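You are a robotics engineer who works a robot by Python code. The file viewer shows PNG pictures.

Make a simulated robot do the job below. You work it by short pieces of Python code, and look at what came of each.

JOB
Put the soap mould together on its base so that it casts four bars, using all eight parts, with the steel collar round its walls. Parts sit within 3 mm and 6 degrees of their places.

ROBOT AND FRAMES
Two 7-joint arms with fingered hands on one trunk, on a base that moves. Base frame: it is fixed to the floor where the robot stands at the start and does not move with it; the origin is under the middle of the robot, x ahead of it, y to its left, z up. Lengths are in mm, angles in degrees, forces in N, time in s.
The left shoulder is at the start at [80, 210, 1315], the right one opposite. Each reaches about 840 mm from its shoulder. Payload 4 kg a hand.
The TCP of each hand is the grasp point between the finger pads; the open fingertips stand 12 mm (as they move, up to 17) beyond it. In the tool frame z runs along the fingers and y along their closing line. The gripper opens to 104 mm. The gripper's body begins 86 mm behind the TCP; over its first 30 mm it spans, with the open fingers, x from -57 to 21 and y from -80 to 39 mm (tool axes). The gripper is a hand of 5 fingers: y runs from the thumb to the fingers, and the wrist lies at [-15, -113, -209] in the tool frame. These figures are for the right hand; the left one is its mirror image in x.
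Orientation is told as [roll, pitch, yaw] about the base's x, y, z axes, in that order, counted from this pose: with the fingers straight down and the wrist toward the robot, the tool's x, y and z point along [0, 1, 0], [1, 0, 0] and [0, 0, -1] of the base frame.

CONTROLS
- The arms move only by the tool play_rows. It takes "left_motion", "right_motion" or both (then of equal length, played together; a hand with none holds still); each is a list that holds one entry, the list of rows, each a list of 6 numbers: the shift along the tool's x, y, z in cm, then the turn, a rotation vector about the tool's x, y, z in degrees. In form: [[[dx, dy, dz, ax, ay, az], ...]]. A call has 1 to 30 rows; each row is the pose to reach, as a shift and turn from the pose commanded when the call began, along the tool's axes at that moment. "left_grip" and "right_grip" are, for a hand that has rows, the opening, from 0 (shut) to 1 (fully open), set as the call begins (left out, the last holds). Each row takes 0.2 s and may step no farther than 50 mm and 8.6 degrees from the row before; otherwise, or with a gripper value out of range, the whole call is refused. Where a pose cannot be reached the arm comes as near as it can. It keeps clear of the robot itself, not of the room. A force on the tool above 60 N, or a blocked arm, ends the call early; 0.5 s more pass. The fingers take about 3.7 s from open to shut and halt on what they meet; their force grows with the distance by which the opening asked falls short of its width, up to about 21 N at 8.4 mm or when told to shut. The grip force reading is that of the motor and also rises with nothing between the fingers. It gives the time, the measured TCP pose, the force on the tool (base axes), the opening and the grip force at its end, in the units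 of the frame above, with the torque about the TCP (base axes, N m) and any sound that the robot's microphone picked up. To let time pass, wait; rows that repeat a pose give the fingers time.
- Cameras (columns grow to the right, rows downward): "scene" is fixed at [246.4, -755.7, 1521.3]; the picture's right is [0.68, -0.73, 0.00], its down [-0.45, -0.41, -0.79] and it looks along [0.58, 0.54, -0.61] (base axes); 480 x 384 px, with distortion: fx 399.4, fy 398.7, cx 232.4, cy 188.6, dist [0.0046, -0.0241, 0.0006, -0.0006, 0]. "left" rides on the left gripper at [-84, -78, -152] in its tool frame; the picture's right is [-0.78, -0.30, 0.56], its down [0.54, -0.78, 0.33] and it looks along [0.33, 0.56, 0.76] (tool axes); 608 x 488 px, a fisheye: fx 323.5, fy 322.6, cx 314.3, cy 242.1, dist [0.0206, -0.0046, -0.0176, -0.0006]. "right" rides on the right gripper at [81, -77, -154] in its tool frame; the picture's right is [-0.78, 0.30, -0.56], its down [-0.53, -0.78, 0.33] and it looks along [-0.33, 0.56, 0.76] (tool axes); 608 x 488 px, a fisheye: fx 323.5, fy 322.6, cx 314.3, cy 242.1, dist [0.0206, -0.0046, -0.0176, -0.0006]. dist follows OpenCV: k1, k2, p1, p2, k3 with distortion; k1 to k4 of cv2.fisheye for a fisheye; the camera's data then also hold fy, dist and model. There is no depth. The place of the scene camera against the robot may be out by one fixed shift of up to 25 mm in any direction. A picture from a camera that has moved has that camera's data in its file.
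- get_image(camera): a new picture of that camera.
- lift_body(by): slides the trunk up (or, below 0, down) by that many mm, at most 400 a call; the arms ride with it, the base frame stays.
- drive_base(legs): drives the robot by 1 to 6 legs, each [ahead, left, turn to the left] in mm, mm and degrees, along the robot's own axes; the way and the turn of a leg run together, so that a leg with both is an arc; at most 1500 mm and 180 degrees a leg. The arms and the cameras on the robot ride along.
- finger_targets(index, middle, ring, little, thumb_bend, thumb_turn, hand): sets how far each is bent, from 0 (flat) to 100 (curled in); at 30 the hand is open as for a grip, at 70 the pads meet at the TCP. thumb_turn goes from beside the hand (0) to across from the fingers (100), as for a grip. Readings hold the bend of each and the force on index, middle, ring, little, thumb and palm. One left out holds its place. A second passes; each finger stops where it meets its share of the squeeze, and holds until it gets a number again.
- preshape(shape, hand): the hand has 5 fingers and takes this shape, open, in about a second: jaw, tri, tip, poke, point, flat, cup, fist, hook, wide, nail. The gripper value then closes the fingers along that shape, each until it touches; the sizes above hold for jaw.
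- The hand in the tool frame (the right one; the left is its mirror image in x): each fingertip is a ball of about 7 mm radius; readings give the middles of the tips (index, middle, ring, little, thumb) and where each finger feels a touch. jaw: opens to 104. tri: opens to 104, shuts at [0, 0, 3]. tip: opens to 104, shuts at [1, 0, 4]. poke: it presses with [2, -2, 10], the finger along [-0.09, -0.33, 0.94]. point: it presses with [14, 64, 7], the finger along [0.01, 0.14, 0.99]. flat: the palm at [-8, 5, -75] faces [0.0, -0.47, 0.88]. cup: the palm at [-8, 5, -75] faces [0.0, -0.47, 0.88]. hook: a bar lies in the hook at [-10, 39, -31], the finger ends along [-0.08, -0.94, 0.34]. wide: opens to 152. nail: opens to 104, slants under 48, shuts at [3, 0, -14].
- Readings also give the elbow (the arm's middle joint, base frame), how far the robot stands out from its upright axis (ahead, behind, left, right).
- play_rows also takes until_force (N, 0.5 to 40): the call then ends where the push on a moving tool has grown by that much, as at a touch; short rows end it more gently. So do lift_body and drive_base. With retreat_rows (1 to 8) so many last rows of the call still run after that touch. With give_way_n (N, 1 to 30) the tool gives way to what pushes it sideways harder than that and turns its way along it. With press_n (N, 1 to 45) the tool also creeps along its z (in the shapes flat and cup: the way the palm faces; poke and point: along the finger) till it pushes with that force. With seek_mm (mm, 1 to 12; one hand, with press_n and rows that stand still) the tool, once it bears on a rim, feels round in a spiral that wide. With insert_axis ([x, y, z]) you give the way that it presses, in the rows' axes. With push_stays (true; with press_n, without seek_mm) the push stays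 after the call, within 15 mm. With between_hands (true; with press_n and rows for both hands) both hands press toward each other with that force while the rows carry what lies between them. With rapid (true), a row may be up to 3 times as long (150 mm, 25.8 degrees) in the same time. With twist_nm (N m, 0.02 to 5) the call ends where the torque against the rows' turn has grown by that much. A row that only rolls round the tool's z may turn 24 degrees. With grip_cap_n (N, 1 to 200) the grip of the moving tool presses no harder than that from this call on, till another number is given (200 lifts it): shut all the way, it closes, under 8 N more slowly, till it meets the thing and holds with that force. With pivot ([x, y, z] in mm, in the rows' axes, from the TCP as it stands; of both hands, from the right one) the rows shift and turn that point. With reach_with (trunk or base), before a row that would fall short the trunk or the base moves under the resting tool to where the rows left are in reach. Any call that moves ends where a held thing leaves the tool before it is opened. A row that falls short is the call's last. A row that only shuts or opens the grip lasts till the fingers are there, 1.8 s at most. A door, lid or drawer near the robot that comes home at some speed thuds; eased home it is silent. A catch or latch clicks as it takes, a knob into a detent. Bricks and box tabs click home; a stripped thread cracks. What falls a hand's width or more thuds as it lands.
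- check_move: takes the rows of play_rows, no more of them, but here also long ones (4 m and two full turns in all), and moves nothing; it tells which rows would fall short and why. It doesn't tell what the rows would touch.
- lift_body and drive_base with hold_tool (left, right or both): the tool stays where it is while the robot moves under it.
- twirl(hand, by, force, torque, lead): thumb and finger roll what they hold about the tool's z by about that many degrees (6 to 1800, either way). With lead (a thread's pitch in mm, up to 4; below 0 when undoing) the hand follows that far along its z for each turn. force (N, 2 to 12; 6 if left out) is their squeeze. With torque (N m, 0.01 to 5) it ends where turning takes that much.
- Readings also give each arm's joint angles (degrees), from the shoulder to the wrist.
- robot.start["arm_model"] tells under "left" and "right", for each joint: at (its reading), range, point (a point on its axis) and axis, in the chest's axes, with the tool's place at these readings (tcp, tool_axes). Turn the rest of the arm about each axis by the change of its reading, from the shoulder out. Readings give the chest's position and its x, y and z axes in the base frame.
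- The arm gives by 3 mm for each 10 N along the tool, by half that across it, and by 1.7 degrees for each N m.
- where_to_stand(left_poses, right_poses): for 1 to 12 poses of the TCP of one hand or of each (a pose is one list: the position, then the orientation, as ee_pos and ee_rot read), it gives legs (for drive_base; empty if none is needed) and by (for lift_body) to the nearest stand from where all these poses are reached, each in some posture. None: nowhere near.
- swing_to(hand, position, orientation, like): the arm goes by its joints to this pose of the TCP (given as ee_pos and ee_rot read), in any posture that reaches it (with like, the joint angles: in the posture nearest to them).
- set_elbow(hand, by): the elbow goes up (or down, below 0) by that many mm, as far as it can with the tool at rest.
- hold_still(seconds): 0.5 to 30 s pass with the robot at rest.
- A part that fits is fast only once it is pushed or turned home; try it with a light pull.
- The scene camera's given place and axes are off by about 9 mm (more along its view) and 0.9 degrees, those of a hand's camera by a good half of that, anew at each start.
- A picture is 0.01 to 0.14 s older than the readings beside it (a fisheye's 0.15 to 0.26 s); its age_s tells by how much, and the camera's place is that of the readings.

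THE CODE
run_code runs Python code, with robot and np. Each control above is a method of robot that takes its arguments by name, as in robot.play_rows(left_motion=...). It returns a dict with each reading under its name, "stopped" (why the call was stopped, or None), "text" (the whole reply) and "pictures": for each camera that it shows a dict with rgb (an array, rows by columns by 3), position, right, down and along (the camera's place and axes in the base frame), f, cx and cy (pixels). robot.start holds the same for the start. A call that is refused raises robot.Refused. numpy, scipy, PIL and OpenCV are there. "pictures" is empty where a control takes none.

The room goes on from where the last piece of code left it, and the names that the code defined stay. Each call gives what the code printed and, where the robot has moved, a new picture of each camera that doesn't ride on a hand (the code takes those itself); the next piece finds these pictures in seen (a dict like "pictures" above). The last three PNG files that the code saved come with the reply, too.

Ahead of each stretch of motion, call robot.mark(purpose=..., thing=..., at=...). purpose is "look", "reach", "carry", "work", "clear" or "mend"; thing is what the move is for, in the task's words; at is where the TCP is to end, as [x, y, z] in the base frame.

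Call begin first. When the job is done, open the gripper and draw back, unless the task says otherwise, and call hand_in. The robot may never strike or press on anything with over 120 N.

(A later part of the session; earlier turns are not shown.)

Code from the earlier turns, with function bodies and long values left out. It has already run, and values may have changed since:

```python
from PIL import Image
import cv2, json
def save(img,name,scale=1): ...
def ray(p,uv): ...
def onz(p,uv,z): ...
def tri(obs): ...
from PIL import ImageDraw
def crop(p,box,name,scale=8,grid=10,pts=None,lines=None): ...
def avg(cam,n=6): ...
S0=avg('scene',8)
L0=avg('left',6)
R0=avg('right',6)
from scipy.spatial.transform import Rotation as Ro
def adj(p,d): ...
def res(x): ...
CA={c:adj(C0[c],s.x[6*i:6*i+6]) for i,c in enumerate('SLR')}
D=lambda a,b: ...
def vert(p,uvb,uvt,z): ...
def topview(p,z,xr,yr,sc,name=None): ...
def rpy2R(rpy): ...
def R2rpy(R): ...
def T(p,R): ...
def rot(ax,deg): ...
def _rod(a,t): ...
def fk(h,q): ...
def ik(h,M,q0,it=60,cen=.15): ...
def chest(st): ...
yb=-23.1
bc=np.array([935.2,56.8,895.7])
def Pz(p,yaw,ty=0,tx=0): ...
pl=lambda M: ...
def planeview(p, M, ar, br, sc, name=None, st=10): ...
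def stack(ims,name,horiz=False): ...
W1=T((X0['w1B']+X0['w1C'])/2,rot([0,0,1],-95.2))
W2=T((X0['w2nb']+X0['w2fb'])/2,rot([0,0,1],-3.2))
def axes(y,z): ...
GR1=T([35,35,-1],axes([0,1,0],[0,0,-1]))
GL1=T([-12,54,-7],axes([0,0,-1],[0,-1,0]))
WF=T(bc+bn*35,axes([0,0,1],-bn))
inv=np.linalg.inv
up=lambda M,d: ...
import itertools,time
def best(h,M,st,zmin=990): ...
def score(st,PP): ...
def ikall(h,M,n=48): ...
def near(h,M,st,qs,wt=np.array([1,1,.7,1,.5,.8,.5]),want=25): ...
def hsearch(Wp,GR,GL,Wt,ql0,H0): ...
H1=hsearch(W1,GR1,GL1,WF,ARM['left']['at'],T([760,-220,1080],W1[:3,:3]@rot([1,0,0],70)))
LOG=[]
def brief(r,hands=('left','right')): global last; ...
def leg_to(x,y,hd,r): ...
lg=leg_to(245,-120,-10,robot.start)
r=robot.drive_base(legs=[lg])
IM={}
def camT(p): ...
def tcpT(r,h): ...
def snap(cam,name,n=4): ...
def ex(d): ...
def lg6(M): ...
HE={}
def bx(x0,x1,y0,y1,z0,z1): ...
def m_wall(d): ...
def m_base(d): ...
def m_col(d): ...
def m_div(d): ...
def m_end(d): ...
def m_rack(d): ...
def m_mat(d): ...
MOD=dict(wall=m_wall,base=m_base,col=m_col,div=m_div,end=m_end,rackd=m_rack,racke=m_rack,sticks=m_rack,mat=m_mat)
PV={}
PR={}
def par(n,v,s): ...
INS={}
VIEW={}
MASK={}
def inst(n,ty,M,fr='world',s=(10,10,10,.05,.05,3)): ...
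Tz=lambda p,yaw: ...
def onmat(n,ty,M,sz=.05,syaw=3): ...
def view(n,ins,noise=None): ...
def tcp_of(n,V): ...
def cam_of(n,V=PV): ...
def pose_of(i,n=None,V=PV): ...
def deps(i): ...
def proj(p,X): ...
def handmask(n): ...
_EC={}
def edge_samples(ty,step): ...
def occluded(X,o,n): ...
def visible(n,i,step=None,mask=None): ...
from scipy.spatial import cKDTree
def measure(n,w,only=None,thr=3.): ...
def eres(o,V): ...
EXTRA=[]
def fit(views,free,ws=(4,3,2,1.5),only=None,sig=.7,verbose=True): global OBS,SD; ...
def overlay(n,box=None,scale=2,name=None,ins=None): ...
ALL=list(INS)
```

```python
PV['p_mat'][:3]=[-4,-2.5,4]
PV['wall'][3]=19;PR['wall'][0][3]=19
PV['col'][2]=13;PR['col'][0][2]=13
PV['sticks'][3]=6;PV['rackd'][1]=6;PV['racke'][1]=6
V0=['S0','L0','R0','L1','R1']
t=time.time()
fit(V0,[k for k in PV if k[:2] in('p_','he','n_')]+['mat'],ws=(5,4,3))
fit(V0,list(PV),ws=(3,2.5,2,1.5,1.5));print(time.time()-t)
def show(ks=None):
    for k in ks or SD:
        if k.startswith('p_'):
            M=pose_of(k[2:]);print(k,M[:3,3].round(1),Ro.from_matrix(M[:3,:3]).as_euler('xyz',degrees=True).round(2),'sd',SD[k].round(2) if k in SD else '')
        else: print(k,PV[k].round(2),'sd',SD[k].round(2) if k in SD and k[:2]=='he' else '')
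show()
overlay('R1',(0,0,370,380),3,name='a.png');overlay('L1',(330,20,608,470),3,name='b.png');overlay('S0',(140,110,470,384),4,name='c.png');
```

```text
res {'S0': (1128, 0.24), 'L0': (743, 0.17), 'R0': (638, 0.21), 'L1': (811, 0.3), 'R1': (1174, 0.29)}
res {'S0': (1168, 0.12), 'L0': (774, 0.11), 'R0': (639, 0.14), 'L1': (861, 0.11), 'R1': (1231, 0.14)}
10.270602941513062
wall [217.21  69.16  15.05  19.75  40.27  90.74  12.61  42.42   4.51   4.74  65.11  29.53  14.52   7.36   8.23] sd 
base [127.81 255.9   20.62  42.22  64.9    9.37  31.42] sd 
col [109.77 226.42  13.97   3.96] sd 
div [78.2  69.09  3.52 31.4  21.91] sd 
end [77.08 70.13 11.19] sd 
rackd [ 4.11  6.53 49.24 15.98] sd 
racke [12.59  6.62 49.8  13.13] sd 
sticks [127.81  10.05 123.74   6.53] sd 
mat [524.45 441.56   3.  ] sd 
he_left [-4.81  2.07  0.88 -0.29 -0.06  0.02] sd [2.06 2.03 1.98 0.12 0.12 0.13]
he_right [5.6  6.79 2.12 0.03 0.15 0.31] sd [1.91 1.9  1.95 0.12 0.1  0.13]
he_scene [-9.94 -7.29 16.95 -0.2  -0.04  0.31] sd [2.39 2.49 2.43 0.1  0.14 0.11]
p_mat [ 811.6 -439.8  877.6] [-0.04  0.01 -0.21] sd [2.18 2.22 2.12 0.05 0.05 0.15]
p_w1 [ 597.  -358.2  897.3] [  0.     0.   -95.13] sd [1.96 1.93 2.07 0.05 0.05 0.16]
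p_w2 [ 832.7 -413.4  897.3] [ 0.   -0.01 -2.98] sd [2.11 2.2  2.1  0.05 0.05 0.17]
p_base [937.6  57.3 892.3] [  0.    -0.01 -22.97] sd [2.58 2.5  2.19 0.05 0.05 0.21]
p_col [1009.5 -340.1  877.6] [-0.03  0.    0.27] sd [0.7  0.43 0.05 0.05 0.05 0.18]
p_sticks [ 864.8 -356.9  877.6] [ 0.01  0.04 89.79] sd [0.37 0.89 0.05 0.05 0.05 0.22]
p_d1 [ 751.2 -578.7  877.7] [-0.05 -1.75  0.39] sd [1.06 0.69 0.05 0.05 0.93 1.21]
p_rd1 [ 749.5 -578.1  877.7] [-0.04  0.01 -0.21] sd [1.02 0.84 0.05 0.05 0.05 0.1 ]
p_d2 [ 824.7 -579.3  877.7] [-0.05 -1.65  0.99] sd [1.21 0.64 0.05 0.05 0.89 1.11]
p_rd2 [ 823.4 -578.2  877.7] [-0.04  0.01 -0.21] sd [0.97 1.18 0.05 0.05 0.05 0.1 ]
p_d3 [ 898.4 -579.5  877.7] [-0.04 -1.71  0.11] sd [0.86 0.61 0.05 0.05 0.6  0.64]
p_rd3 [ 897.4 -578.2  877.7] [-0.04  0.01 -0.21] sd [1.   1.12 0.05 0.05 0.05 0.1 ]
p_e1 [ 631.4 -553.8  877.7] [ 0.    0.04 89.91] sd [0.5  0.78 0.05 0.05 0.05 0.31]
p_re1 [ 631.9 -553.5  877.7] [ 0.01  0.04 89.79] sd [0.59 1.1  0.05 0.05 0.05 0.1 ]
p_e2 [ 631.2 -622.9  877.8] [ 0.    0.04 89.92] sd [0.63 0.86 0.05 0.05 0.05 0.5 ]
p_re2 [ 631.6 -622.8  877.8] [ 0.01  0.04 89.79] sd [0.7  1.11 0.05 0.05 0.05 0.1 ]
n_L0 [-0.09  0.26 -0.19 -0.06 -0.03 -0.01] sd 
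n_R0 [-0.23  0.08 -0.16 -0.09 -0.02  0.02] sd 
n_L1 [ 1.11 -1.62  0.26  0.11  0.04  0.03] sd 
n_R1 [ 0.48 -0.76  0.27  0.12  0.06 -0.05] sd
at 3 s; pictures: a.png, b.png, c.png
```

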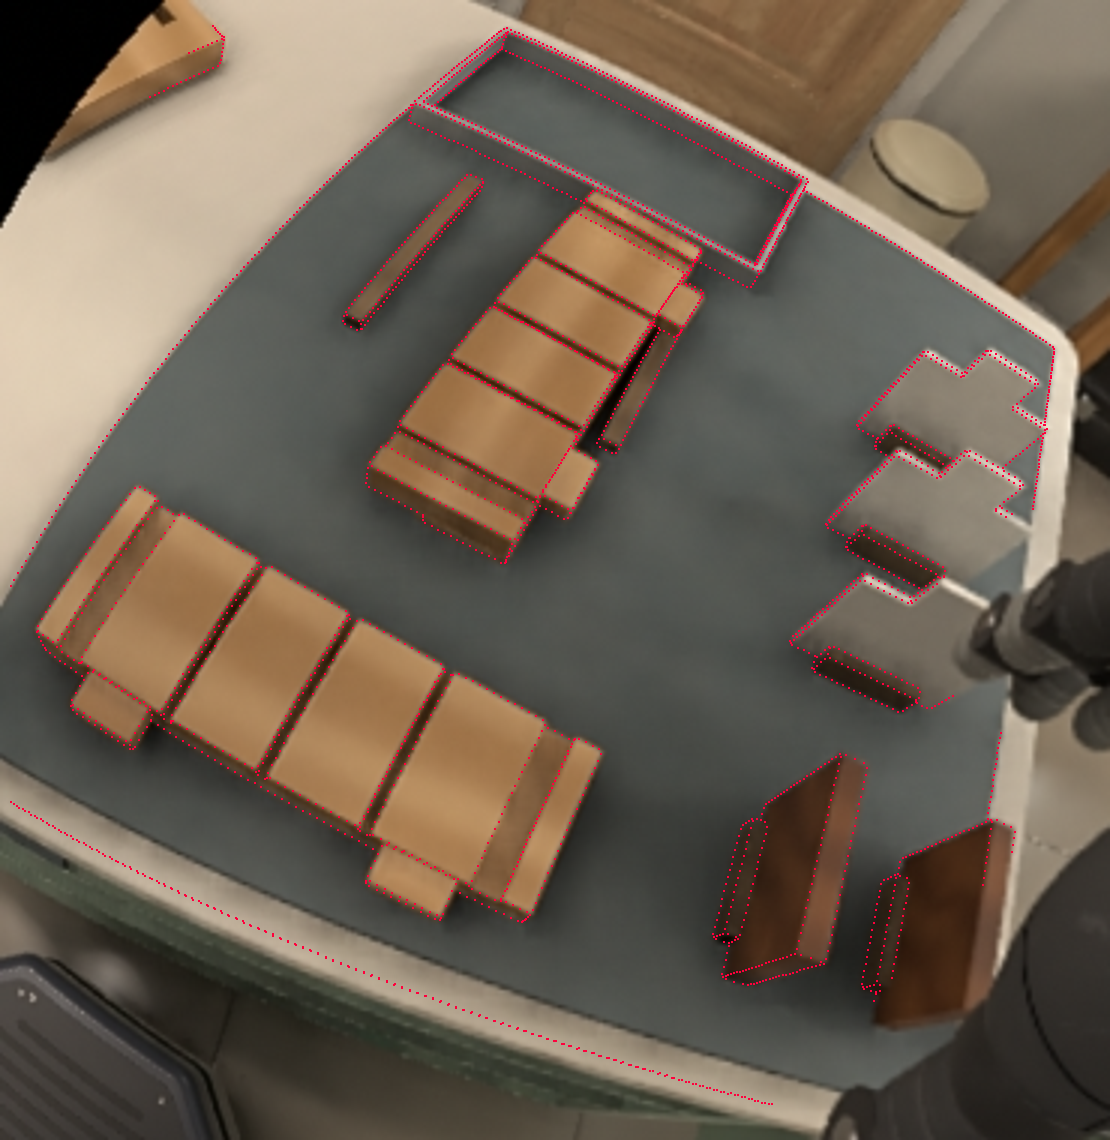

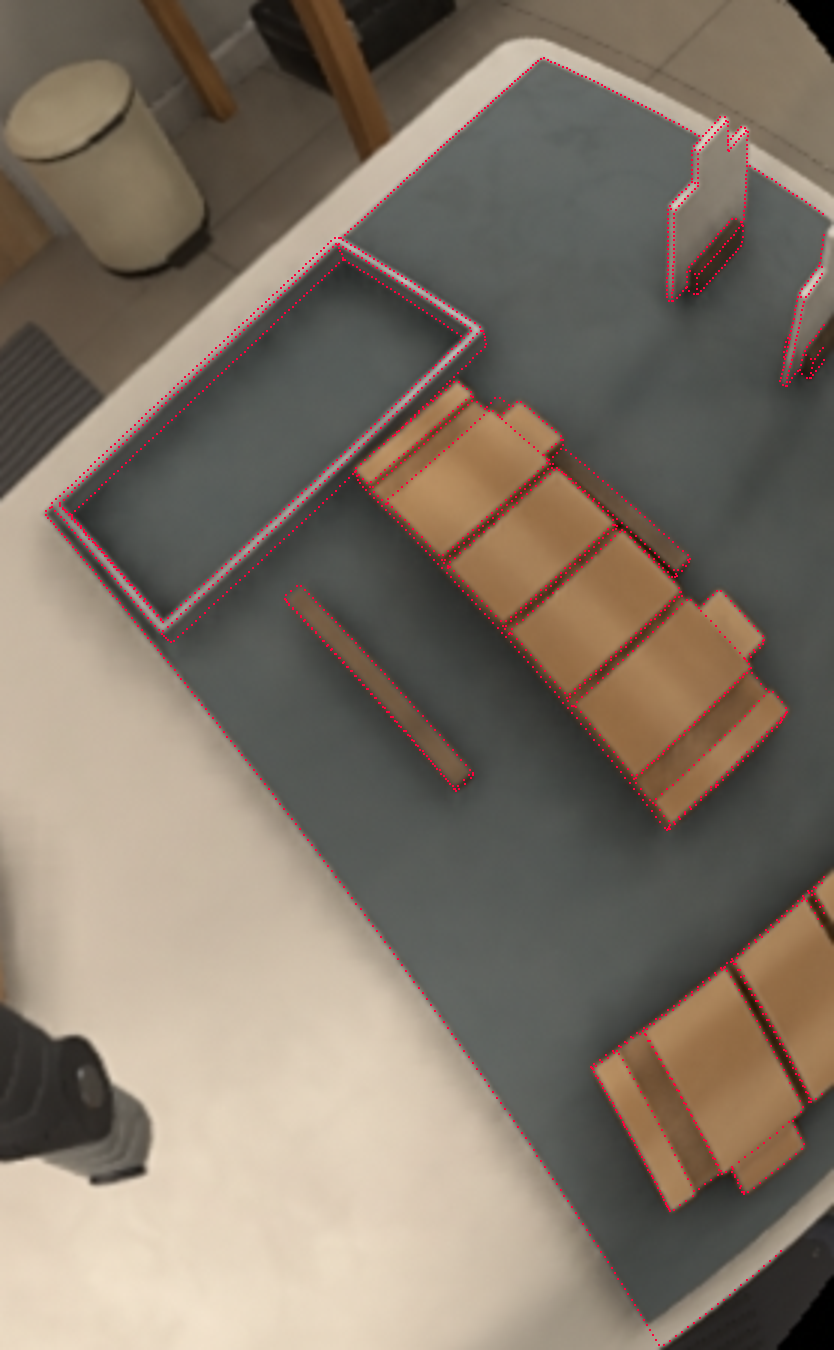

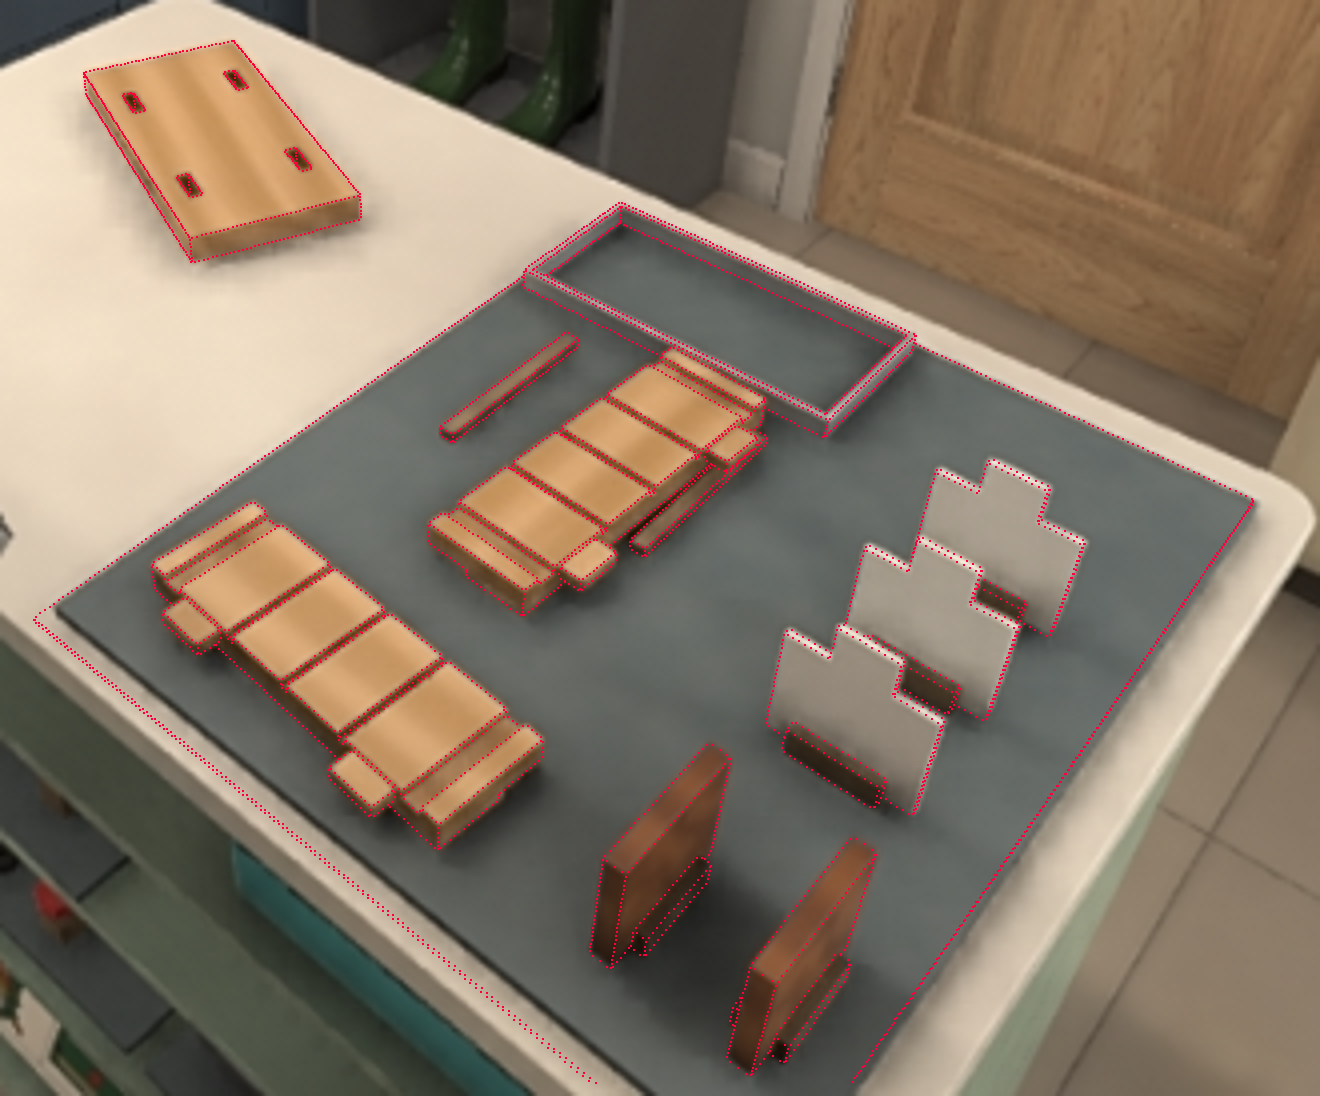

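```python
# fix the mat model: asymmetric extents so that children keep their place
def m_mat(d): return np.array([bx(d[0],d[1],-d[2]/2,d[2]/2,-d[3],0)])
MOD['mat']=m_mat;par('mat',[-247,262.2,441.5,4],[4,.1,4,1]);_EC.clear()
fit(V0,list(PV),ws=(3,2,1.5,1.5));show(['mat','he_left','he_right','p_w1','p_mat','p_base'])
def tipview(n,name,sc=10):
    p=IM[n];h=p['cam'];tp=np.array(p['r'][h+'_fingertips']);M=tcp_of(n,PV);q=cam_of(n);X=tp@M[:3,:3].T+M[:3,3];uv=proj(q,X);ims=[]
    L=[]
    for x in X:
        d=x-q['position'];d/=np.linalg.norm(d);a=np.cross(d,[0,0,1.]);a/=np.linalg.norm(a);b=np.cross(d,a);t=np.linspace(0,6.283,30)[:,None]
        L.append([tuple(v) for v in proj(q,x+7*(np.cos(t)*a+np.sin(t)*b))])
    for c in(uv[1],uv[4]):
        u,v=c.round().astype(int);crop(p,(u-35,v-30,u+35,v+25),'t.png',sc,lines=L);ims.append(Image.open('t.png').copy())
    stack(ims,name,True)
tipview('R1','a.png');tipview('L1','b.png')
print(IM['R1']['r']['right_fingertips'],IM['L1']['r']['left_fingertips'])
```

```text
res {'S0': (1134, 0.12), 'L0': (744, 0.11), 'R0': (637, 0.15), 'L1': (831, 0.11), 'R1': (1177, 0.13)}
mat [-249.54  262.19  442.3     3.94] sd 
he_left [-5.24  2.04  0.97 -0.3  -0.04  0.03] sd [2.05 2.03 1.98 0.12 0.12 0.13]
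he_right [5.54 6.83 2.07 0.03 0.15 0.31] sd [1.91 1.9  1.95 0.12 0.1  0.13]
p_w1 [ 597.1 -358.3  896.9] [  0.     0.   -95.12] sd [1.96 1.92 2.07 0.05 0.05 0.16]
p_mat [ 812.6 -440.   877. ] [-0.04  0.   -0.23] sd [2.41 2.22 2.11 0.05 0.05 0.15]
p_base [938.1  57.6 891.9] [  0.01  -0.01 -22.97] sd [2.57 2.48 2.19 0.05 0.05 0.21]
[[5.9, 58.1, 2.5], [-10.6, 58.8, 4.5], [-27.7, 58.5, 0.5], [-43.1, 56.9, -19.0], [0.1, -59.2, 1.9]] [[-6.1, 57.7, 2.8], [10.9, 59.2, 3.9], [28.3, 60.3, 0.8], [42.6, 57.3, -18.3], [0.0, -58.9, 1.8]]
at 3 s; pictures: a.png, t.png, b.png
```

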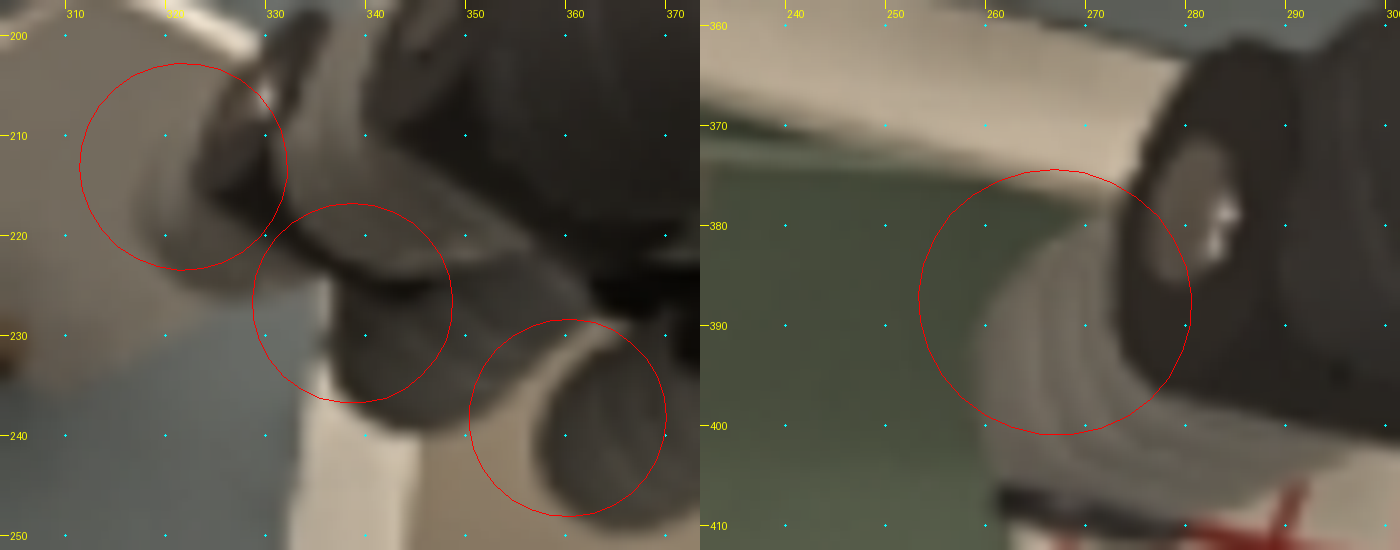

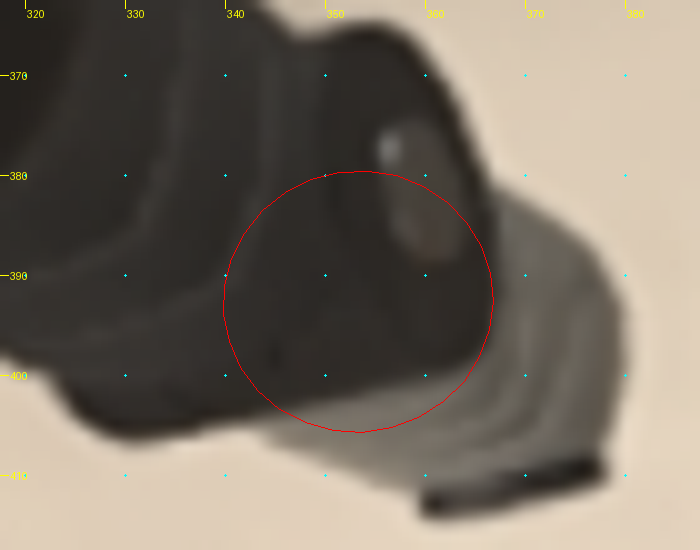

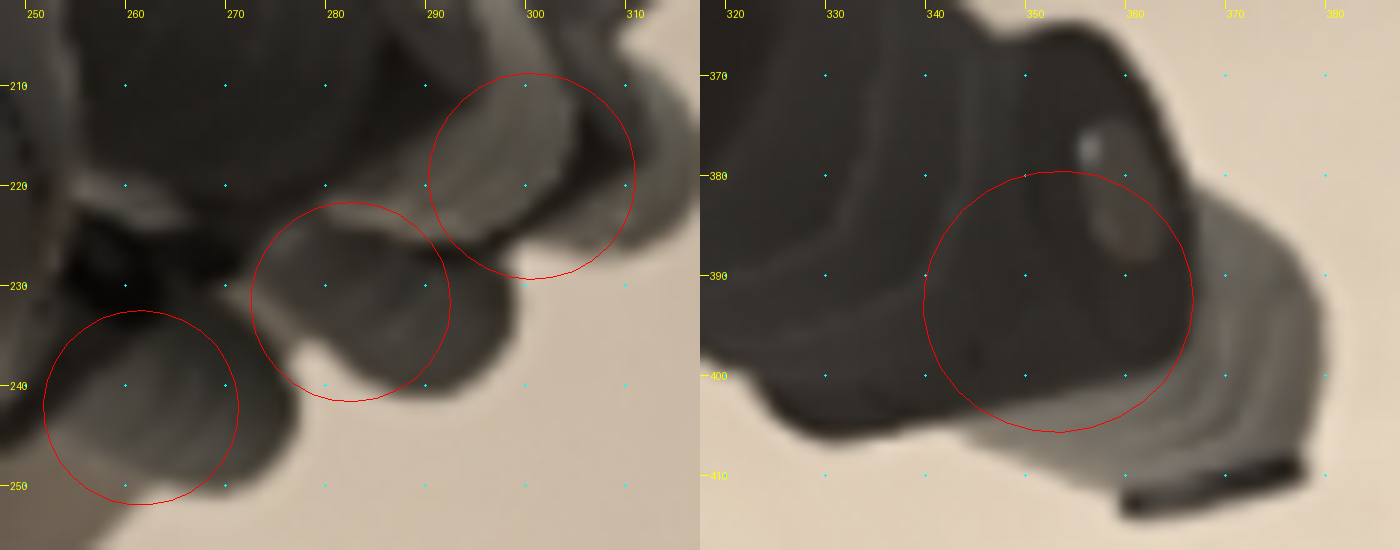

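```python
TIPS={'right':(np.array([[6,58.5,2.8],[-10.8,59,4.1],[-28,59.7,.4],[0,-59.4,1.9]]),np.array([(326.6,216),(346,229.7),(366.5,240),(272.5,395)])),
      'left':(np.array([[-6,58.5,2.8],[10.8,59,4.1],[28,59.7,.4],[0,-59.4,1.9]]),np.array([(308,217),(289.3,231.3),(267.5,241.2),(366.5,396.5)]))}
def toolcam(h,V):
    q=dict(IM['L0' if h=='left' else 'R0']);M=HE[h]@ex(V['he_'+h]);q['position']=M[:3,3];q['right'],q['down'],q['along']=M[:3,:3].T;return q
for h in TIPS: print(h,(proj(toolcam(h,{'he_'+h:np.zeros(6)}),TIPS[h][0])-TIPS[h][1]).round(1).tolist())
EXTRA[:]=[(lambda V,h=h:((proj(toolcam(h,V),TIPS[h][0])-TIPS[h][1])/np.array([1,1,1,2])[:,None]).ravel(),['he_'+h]) for h in TIPS]
par('o_0',np.zeros(3),[1.5,1.5,.2]);par('o_A',np.zeros(3),[.01,.01,.001])
PR['o_0'][1][:]=[6,6,.6]
ODO={'L0':'0','R0':'0','L1':'A','R1':'A'};STC={'0':[0,0,0],'A':[240,-122,0]}
def tcp_of(n,V):
    o=V['o_'+ODO[n]];c=np.array(STC[ODO[n]],float);R=_rod([0,0,1],np.radians(o[2]))
    return T(c-R@c+[o[0],o[1],0],R)@IM[n]['tcp']@ex(V['n_'+n])
_deps=deps
def deps(i):
    f=INS[i]['fr'];return ['p_'+i]+([k for k in PV if k[:2]=='o_'] if f in('world','left','right') else deps(f))
for n in('L0','R0','L1','R1'): PR['n_'+n][1][:]=[.6,.6,.6,.1,.1,.1]
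fit(V0,list(PV),ws=(2,2,1.5,1.5));show()
for h in TIPS: print(h,(proj(toolcam(h,PV),TIPS[h][0])-TIPS[h][1]).round(1).tolist())
```

```text
right [[4.1, 6.9], [1.9, 6.7], [2.5, 6.8], [6.1, 2.8]]
left [[-15.6, 6.1], [-13.9, 5.3], [-13.0, 5.8], [-23.4, 1.6]]
res {'S0': (1150, 0.12), 'L0': (744, 0.12), 'R0': (611, 0.13), 'L1': (850, 0.11), 'R1': (1190, 0.13)}
wall [217.38  69.2   15.01  19.73  40.26  90.81  12.71  42.44   4.54   4.73  65.11  29.51  14.59   7.44   8.33] sd 
base [127.66 255.82  20.7   42.19  65.01   9.5   31.14] sd 
col [109.7  226.54  14.07   3.93] sd 
div [78.26 69.24  3.59 31.4  21.79] sd 
end [77.13 70.08 11.18] sd 
rackd [ 4.12  6.56 48.92 15.93] sd 
racke [12.6   6.66 49.81 13.07] sd 
sticks [127.99  10.   123.84   6.76] sd 
mat [-249.3   262.19  441.86    4.01] sd 
he_left [-10.1    2.73   3.9   -0.3    0.01   0.21] sd [0.59 0.56 1.01 0.12 0.12 0.11]
he_right [2.08 4.16 2.39 0.03 0.08 0.46] sd [0.56 0.57 1.08 0.12 0.1  0.12]
he_scene [-11.62  -8.85  21.16  -0.13   0.08   0.44] sd [2.09 1.74 1.7  0.1  0.13 0.1 ]
p_mat [ 815.3 -436.5  876.6] [-0.03 -0.   -0.37] sd [1.57 0.78 1.34 0.05 0.05 0.14]
p_w1 [ 600.5 -354.4  896.6] [  0.     0.01 -95.31] sd [0.7  0.78 1.3  0.05 0.05 0.15]
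p_w2 [ 836.3 -410.2  896.4] [ 0.   -0.01 -3.13] sd [1.03 0.66 1.32 0.05 0.05 0.17]
p_base [942.6  60.2 892.1] [  0.01  -0.01 -23.18] sd [1.33 1.4  1.49 0.05 0.05 0.2 ]
p_col [1013.4 -337.3  876.6] [-0.02 -0.01  0.09] sd [0.66 0.43 0.05 0.05 0.05 0.18]
p_sticks [ 868.7 -353.7  876.6] [-0.    0.03 89.6 ] sd [0.37 1.07 0.05 0.05 0.05 0.22]
p_d1 [ 754.3 -575.4  876.7] [-0.03 -2.08  0.14] sd [1.23 0.69 0.05 0.05 0.84 1.14]
p_rd1 [ 752.5 -574.9  876.7] [-0.03 -0.   -0.37] sd [1.19 0.74 0.05 0.05 0.05 0.1 ]
p_d2 [ 827.6 -576.2  876.7] [-0.04 -1.63  0.5 ] sd [1.35 0.65 0.05 0.05 0.89 1.08]
p_rd2 [ 826.4 -575.3  876.7] [-0.03 -0.   -0.37] sd [1.08 1.13 0.05 0.05 0.05 0.1 ]
p_d3 [ 901.6 -576.7  876.7] [-0.03 -1.63 -0.03] sd [0.94 0.61 0.05 0.05 0.58 0.62]
p_rd3 [ 900.6 -575.9  876.7] [-0.03 -0.   -0.37] sd [1.03 1.03 0.05 0.05 0.05 0.1 ]
p_e1 [ 634.4 -550.1  876.6] [-0.    0.03 89.73] sd [0.53 1.18 0.05 0.05 0.05 0.31]
p_re1 [ 634.9 -549.8  876.6] [-0.    0.03 89.63] sd [0.63 1.4  0.05 0.05 0.05 0.1 ]
p_e2 [ 633.9 -619.3  876.7] [-0.    0.03 89.81] sd [0.66 1.22 0.05 0.05 0.05 0.48]
p_re2 [ 634.4 -619.1  876.7] [-0.    0.03 89.63] sd [0.74 1.4  0.05 0.05 0.05 0.1 ]
n_L0 [-0.08  0.04 -0.32 -0.06 -0.02  0.01] sd 
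n_R0 [ 0.07 -0.01 -0.39 -0.13 -0.   -0.01] sd 
n_L1 [-0.25 -0.48  0.72  0.1   0.    0.02] sd 
n_R1 [ 0.19  0.43 -0.05  0.08  0.03  0.03] sd 
o_0 [ 2.99 -0.79 -0.04] sd 
o_A [-0. -0.  0.] sd 
right [[0.6, 0.7], [-1.2, 0.6], [-0.2, 0.8], [2.1, -1.7]]
left [[-1.0, 0.1], [-0.1, -0.4], [0.0, 0.6], [-2.4, -2.2]]
at 3 s; pictures: none, as the robot has not moved
```

```python
PR['he_left'][1][:3]=7;PR['he_right'][1][:3]=5
fit(V0,list(PV),ws=(1.5,1.5));show(['he_left','he_right','p_w1','p_w2','p_base','p_mat'])
def cur(h): return camT(robot.get_image(camera=h)['pictures'][h])@inv(HE[h])
from scipy.spatial.transform import Slerp
def dense(Ms,blend=0.):
    P_=[];Q_=[]
    for A,B in zip(Ms[:-1],Ms[1:]):
        d=lg6(inv(A)@B);k=max(2,int(np.ceil(max(np.linalg.norm(d[:3])/1.,np.linalg.norm(d[3:])/.2))));t=np.arange(k)/k
        P_.append(A[:3,3]+t[:,None]*(B[:3,3]-A[:3,3]));Q_.append((Ro.from_matrix(A[:3,:3])*Ro.from_rotvec(t[:,None]*d[3:],degrees=True)).as_quat())
    P_=np.concatenate(P_+[Ms[-1][None,:3,3]]);Q_=np.concatenate(Q_+[Ro.from_matrix(Ms[-1][:3,:3]).as_quat()[None]])
    for i in range(1,len(Q_)):
        if Q_[i]@Q_[i-1]<0:Q_[i]*=-1
    if blend:
        k=min(int(blend),len(P_)-1);Z=np.c_[P_,Q_];Z=np.r_[2*Z[0]-Z[k:0:-1],Z,2*Z[-1]-Z[-2:-k-2:-1]];ker=np.ones(2*k+1)/(2*k+1)
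        Z=np.stack([np.convolve(Z[:,j],ker,'valid') for j in range(7)],1);P_,Q_=Z[:,:3],Z[:,3:]
    return P_,Ro.from_quat(Q_)
def plan(M0,wps,v=35,w=7,blend=25,n=None,ease=(True,True)):
    P_,R_=dense([M0]+list(wps),blend if len(wps)>1 else 0)
    c=np.r_[0,np.cumsum(np.maximum(np.linalg.norm(np.diff(P_,axis=0),axis=1)/v,np.degrees((R_[:-1].inv()*R_[1:]).magnitude())/w)+1e-9)]
    def prof(n):
        s=np.ones(n);k=np.arange(n)
        if ease[0]:s=np.minimum(s,(k+1)/2.5)
        if ease[1]:s=np.minimum(s,(n-k)/2.5)
        return s
    if n is None:
        n=1
        while prof(n).sum()<c[-1]:n+=1
    s=np.cumsum(prof(n));s=np.minimum(s/s[-1]*c[-1],c[-1]);Rs=Slerp(c,R_)(s).as_matrix()
    return [T([np.interp(x,c,P_[:,j]) for j in range(3)],Rs[i]) for i,x in enumerate(s)]
def rows_of(M0,Ms):
    out=[]
    for M in Ms:
        d=lg6(inv(M0)@M);out.append([float(x) for x in np.r_[d[:3]/10,d[3:]]])
    return [out]
def motions(paths,M0=None,**kw):
    M0=M0 or {h:cur(h) for h in paths};n=kw.pop('n',None) or max(len(plan(M0[h],paths[h],**kw)) for h in paths)
    return {h+'_motion':rows_of(M0[h],plan(M0[h],paths[h],n=n,**kw)) for h in paths}
def chk(paths):
    r=robot.check_move(**{h+'_motion':rows_of(cur(h),paths[h]) for h in paths});print(r['text']);return r
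def go(paths,v=35,w=7,blend=25,n=None,ease=(True,True),M0=None,**kw):
    m=motions(paths,M0=M0,v=v,w=w,blend=blend,n=n,ease=ease);print('rows',len(list(m.values())[0][0]))
    r=robot.play_rows(**m,**kw);brief(r,list(paths))
    for h in paths: print('  off',h,lg6(inv(paths[h][-1])@cur(h)).round(2))
    return r
def mark(purpose,thing,M): robot.mark(purpose=purpose,thing=thing,at=[round(float(v),1) for v in M[:3,3]])
W1=pose_of('w1');GR1=T([35,34.6,0.5],axes([0,1,0],[0,0,-1]))
stA=[240.7,-123.3,-10.2,1315.5]
chk({'right':[up(W1@GR1,55),W1@GR1,up(W1@GR1,60),H1@GR1]})
chk({'left':[H1@GL1@T([0,0,-60],np.eye(3)),H1@GL1,up(WF@GL1,60),WF@GL1]});
```

```text
res {'S0': (1149, 0.13), 'L0': (746, 0.13), 'R0': (616, 0.13), 'L1': (832, 0.11), 'R1': (1190, 0.13)}
he_left [-10.46   2.74   4.6   -0.3    0.07   0.2 ] sd [0.6  0.57 1.07 0.13 0.12 0.12]
he_right [2.09 4.22 2.78 0.04 0.08 0.44] sd [0.57 0.58 1.15 0.12 0.11 0.12]
p_w1 [ 600.8 -354.5  895.9] [  0.     0.01 -95.3 ] sd [0.71 0.8  1.35 0.05 0.05 0.16]
p_w2 [ 836.7 -410.3  895.8] [ 0.   -0.01 -3.12] sd [1.06 0.67 1.37 0.05 0.05 0.17]
p_base [942.8  60.3 891.4] [  0.01  -0.01 -23.15] sd [1.34 1.4  1.53 0.05 0.05 0.2 ]
p_mat [ 815.8 -436.7  876. ] [-0.03 -0.   -0.37] sd [1.61 0.78 1.39 0.05 0.05 0.15]
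every row is in reach
right fingertips at the last pose, as now bent (base frame): [[779.0, -329.0, 1073.0], [781.0, -345.0, 1078.0], [780.0, -361.0, 1086.0], [767.0, -372.0, 1103.0], [691.0, -363.0, 1003.0]]
every row is in reach
left fingertips at the last pose, as now bent (base frame): [[1028.0, 23.0, 948.0], [1035.0, 38.0, 947.0], [1043.0, 53.0, 951.0], [1046.0, 68.0, 970.0], [923.0, 75.0, 949.0]]
at 3 s; pictures: scene
```

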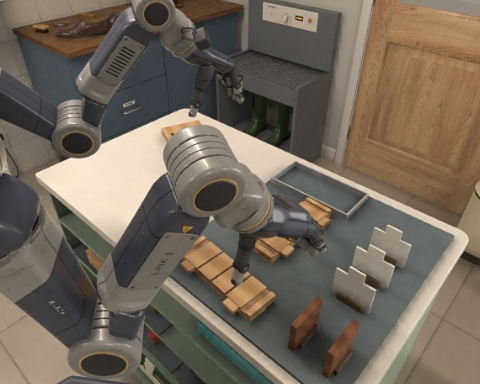

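```python
mark('reach','first long wall',W1@GR1)
r=go({'right':[up(W1@GR1,45)]},right_grip=0.84)
print(r['right_fingertips'])
STAND='A'
def shot(cam,name,ins):
    snap(cam,name);ODO[name]=STAND;view(name,ins,[.6,.6,.6,.1,.1,.1])
shot('right','R2',ALL);overlay('R2',name='a.png');
```

```text
rows 8
t 5.2 stopped: None | base [239.5, -121.7, -10.2] chest [241.8, -123.2, 1315.1]
  right [630.4, -391.5, 941.6] [-0.1, 0.3, -5.4] F [0.2, 0.0, 0.3] Tq [0.01, -0.02, -0.05] w 86.8 gf 0.0 [0.1, 0.1, 0.0, 0.1, 0.1, 0.0]
    q [10.7, -1.4, -8.1, 114.7, 4.3, -76.7, -7.1] elb [256.5, -338.8, 1013.7]
   right joints allow a turn about the tool's z of [80.0, -220.0]
  off right [ 0.79 -0.48 -0.91  0.22 -0.17  0.13]
[[5.6, 50.9, 3.5], [-11.0, 51.5, 3.3], [-27.1, 50.8, 0.1], [-43.1, 52.0, -16.1], [0.1, -52.3, 3.7]]
at 5 s; pictures: scene, a.png
```

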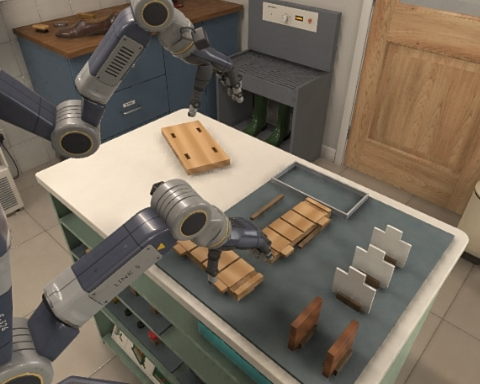

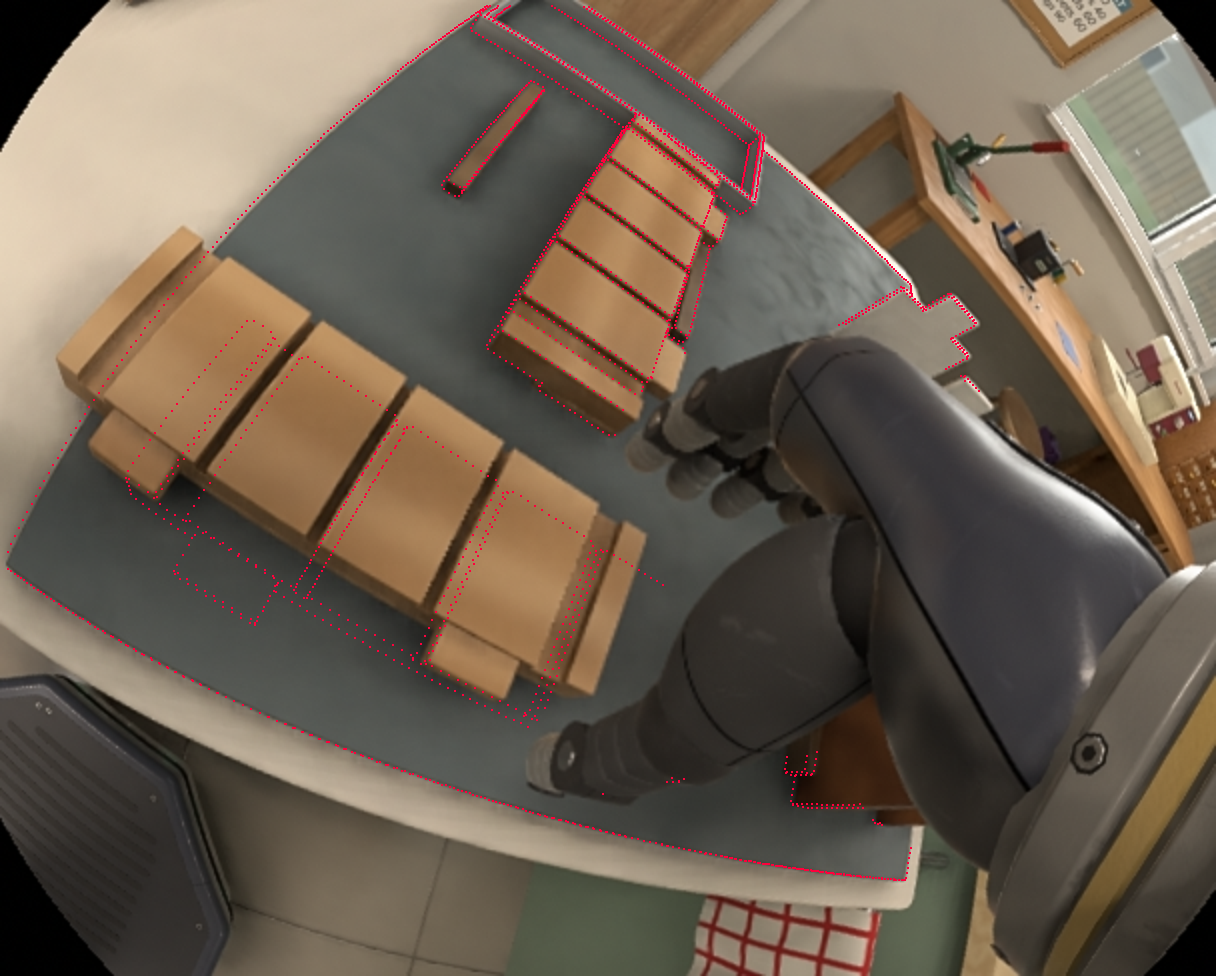

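```python
q=cam_of('R2')
c=onz(q,np.array([(57,355),(188,226),(648,534),(594,696)])/2,896);print(c.round(1))
o=(c[0]+c[3])/2;d=c[3]-c[0];yaw=np.degrees(np.arctan2(d[1],d[0]));print(o,yaw)
inst('w1b','wall',Tz(o,yaw),s=(10,10,10,1,1,3))
ALL2=[i if i!='w1' else 'w1b' for i in ALL];VIEW['R2']=ALL2
fit(['R2'],['p_w1b'],ws=(5,3,2))
V0+=['R2'];fit(V0,list(PV),ws=(2,1.5,1.5));show(['wall','he_left','he_right','p_w1','p_w1b','p_w2','p_base','p_mat','n_R2'])
overlay('R2',name='a.png');
snap('scene','S2');view('S2',ALL2);overlay('S2',(140,110,470,384),4,name='b.png');
```

```text
[[ 632.2 -201.3  896. ]
 [ 700.3 -209.6  896. ]
 [ 680.3 -422.8  896. ]
 [ 611.  -416.8  896. ]]
[ 621.60979058 -309.06621142  896.        ] -95.60364294010446
res {'R2': (1169, 0.25)}
res {'S0': (1155, 0.12), 'L0': (747, 0.12), 'R0': (612, 0.13), 'L1': (832, 0.11), 'R1': (1196, 0.13), 'R2': (1194, 0.14)}
wall [217.51  69.2   15.01  19.76  40.24  90.92  12.68  42.45   4.49   4.75  65.2   29.23  14.7    7.6    8.76] sd 
he_left [-10.53   2.73   4.61  -0.3    0.1    0.21] sd [0.59 0.55 1.   0.12 0.12 0.11]
he_right [1.99 4.12 2.32 0.02 0.09 0.43] sd [0.52 0.53 1.08 0.11 0.09 0.11]
p_w1 [ 600.6 -354.6  895.9] [  0.     0.01 -95.32] sd [0.66 0.73 1.18 0.05 0.05 0.15]
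p_w1b [ 621.3 -307.7  895.3] [  0.07  -0.02 -95.24] sd [0.64 0.73 1.16 0.22 0.13 0.15]
p_w2 [ 836.5 -410.5  895.8] [ 0.   -0.   -3.15] sd [0.97 0.6  1.16 0.05 0.05 0.16]
p_base [942.9  60.1 891.3] [  0.    -0.   -23.18] sd [1.25 1.23 1.35 0.05 0.05 0.2 ]
p_mat [ 815.7 -437.   875.9] [-0.03 -0.01 -0.41] sd [1.49 0.71 1.19 0.05 0.05 0.14]
n_R2 [ 0.34 -0.1  -0.24 -0.02  0.   -0.05] sd
at 5 s; pictures: a.png, b.png
```

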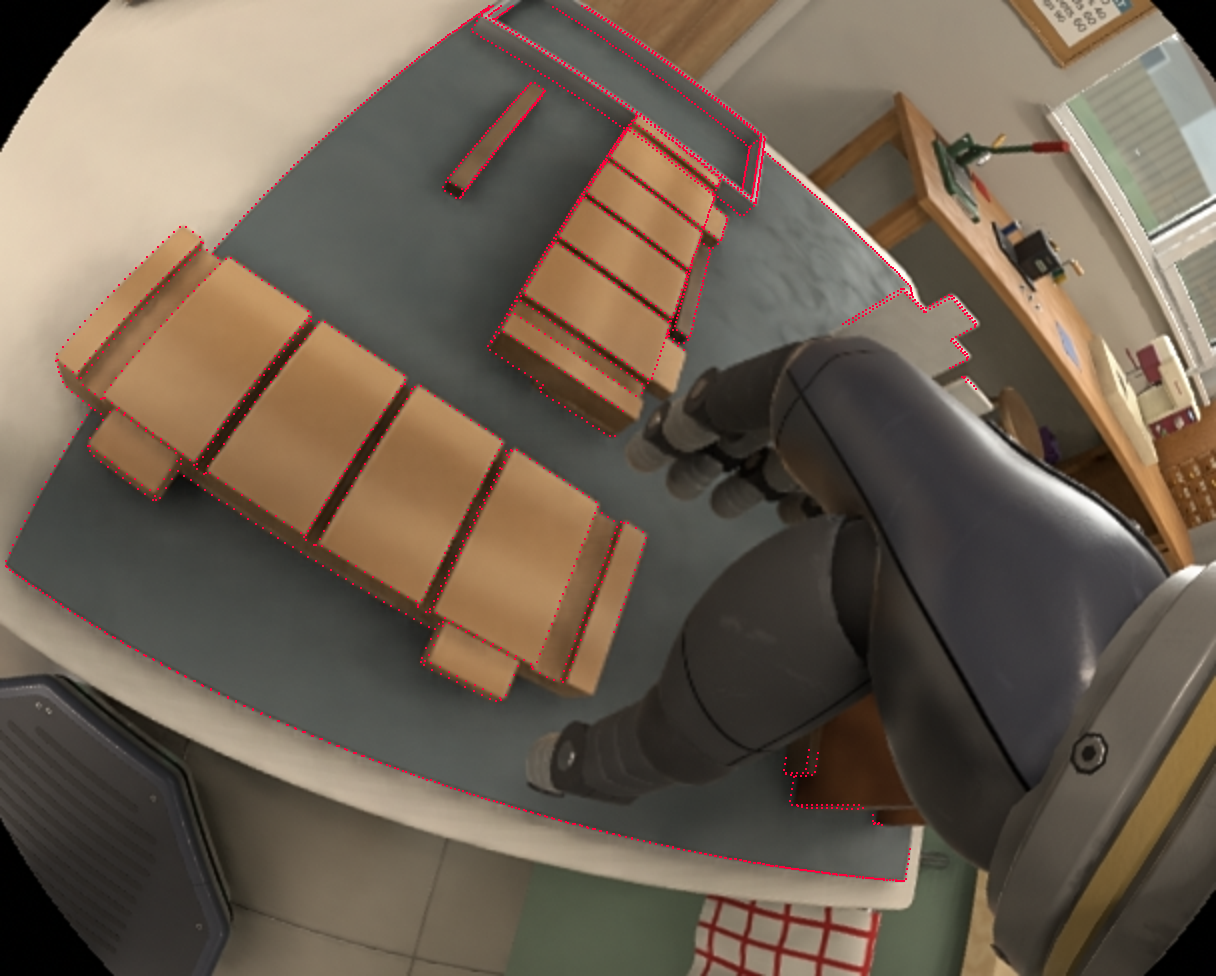

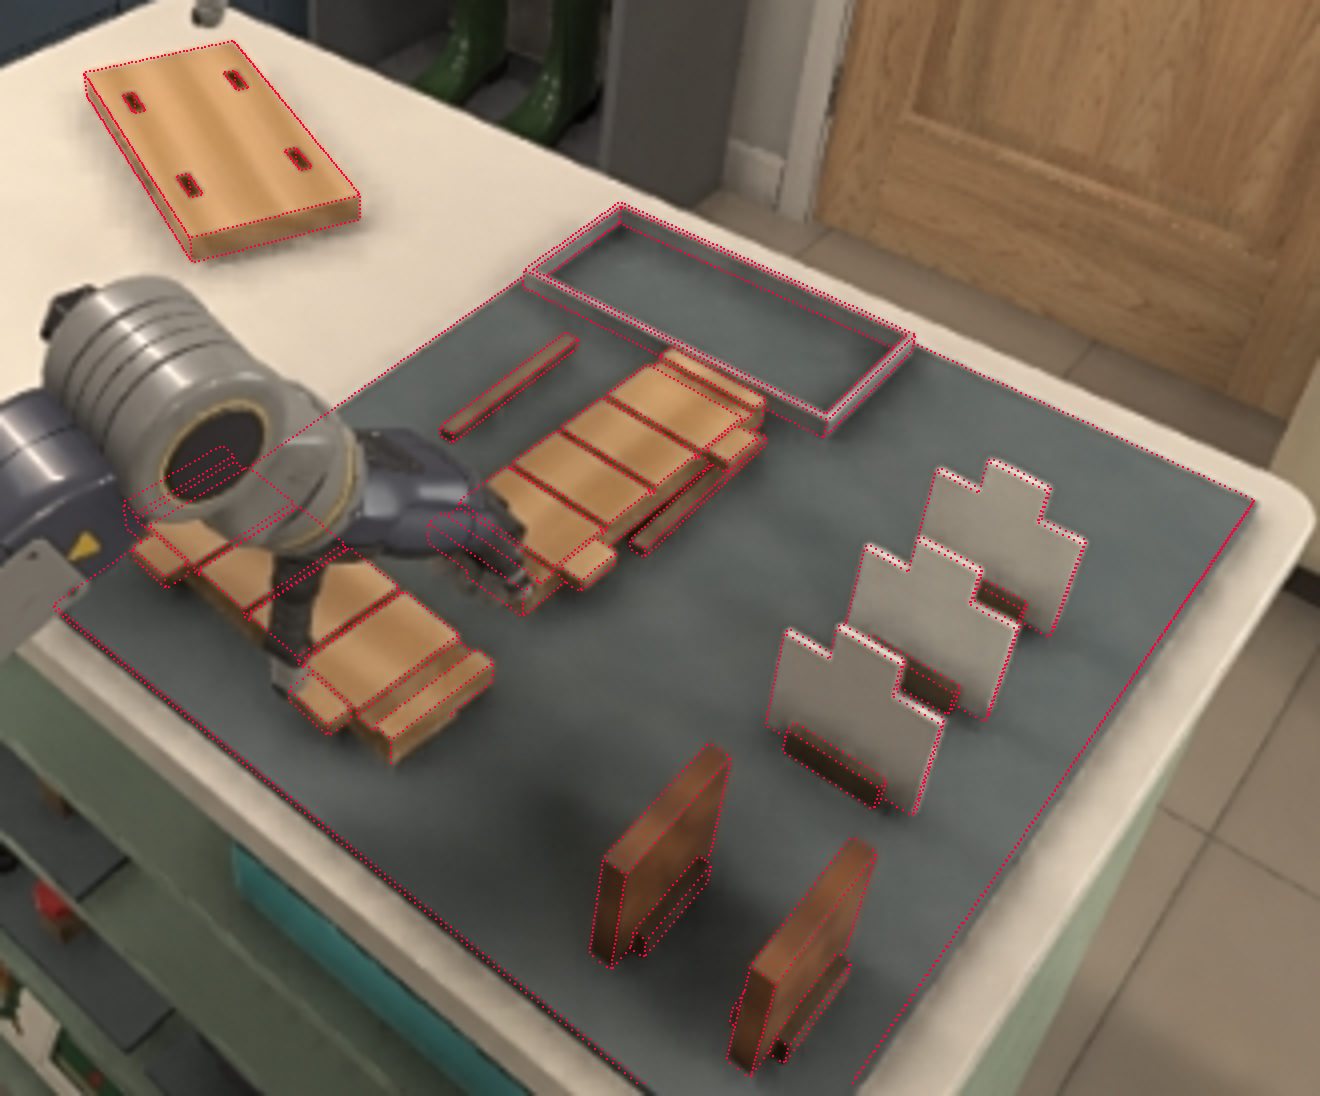

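```python
W1=pose_of('w1b');GR1=T([35,34.6,-5],axes([0,1,0],[0,0,-1]))
mark('reach','first long wall',W1@GR1)
r=go({'right':[up(W1@GR1,30),W1@GR1]},blend=10,v=12,until_force=6)
shot('right','R3',ALL2);overlay('R3',name='a.png');
```

```text
rows 9
t 9.0 stopped: None | base [239.5, -121.7, -10.2] chest [241.9, -123.1, 1315.1]
  right [652.3, -345.6, 890.6] [0.1, -0.3, -5.2] F [0.1, -0.3, 0.5] Tq [0.02, -0.01, -0.03] w 86.8 gf 0.0 [0.1, 0.1, 0.1, 0.1, 0.1, 0.1]
    q [5.3, -3.0, -13.3, 105.2, -2.8, -64.9, 3.2] elb [246.4, -342.0, 1015.7]
   right joints allow a turn about the tool's z of [90.0, -210.0]
  off right [ 0.64  0.32  0.23 -0.23 -0.02  0.1 ]
at 9 s; pictures: scene, a.png
```

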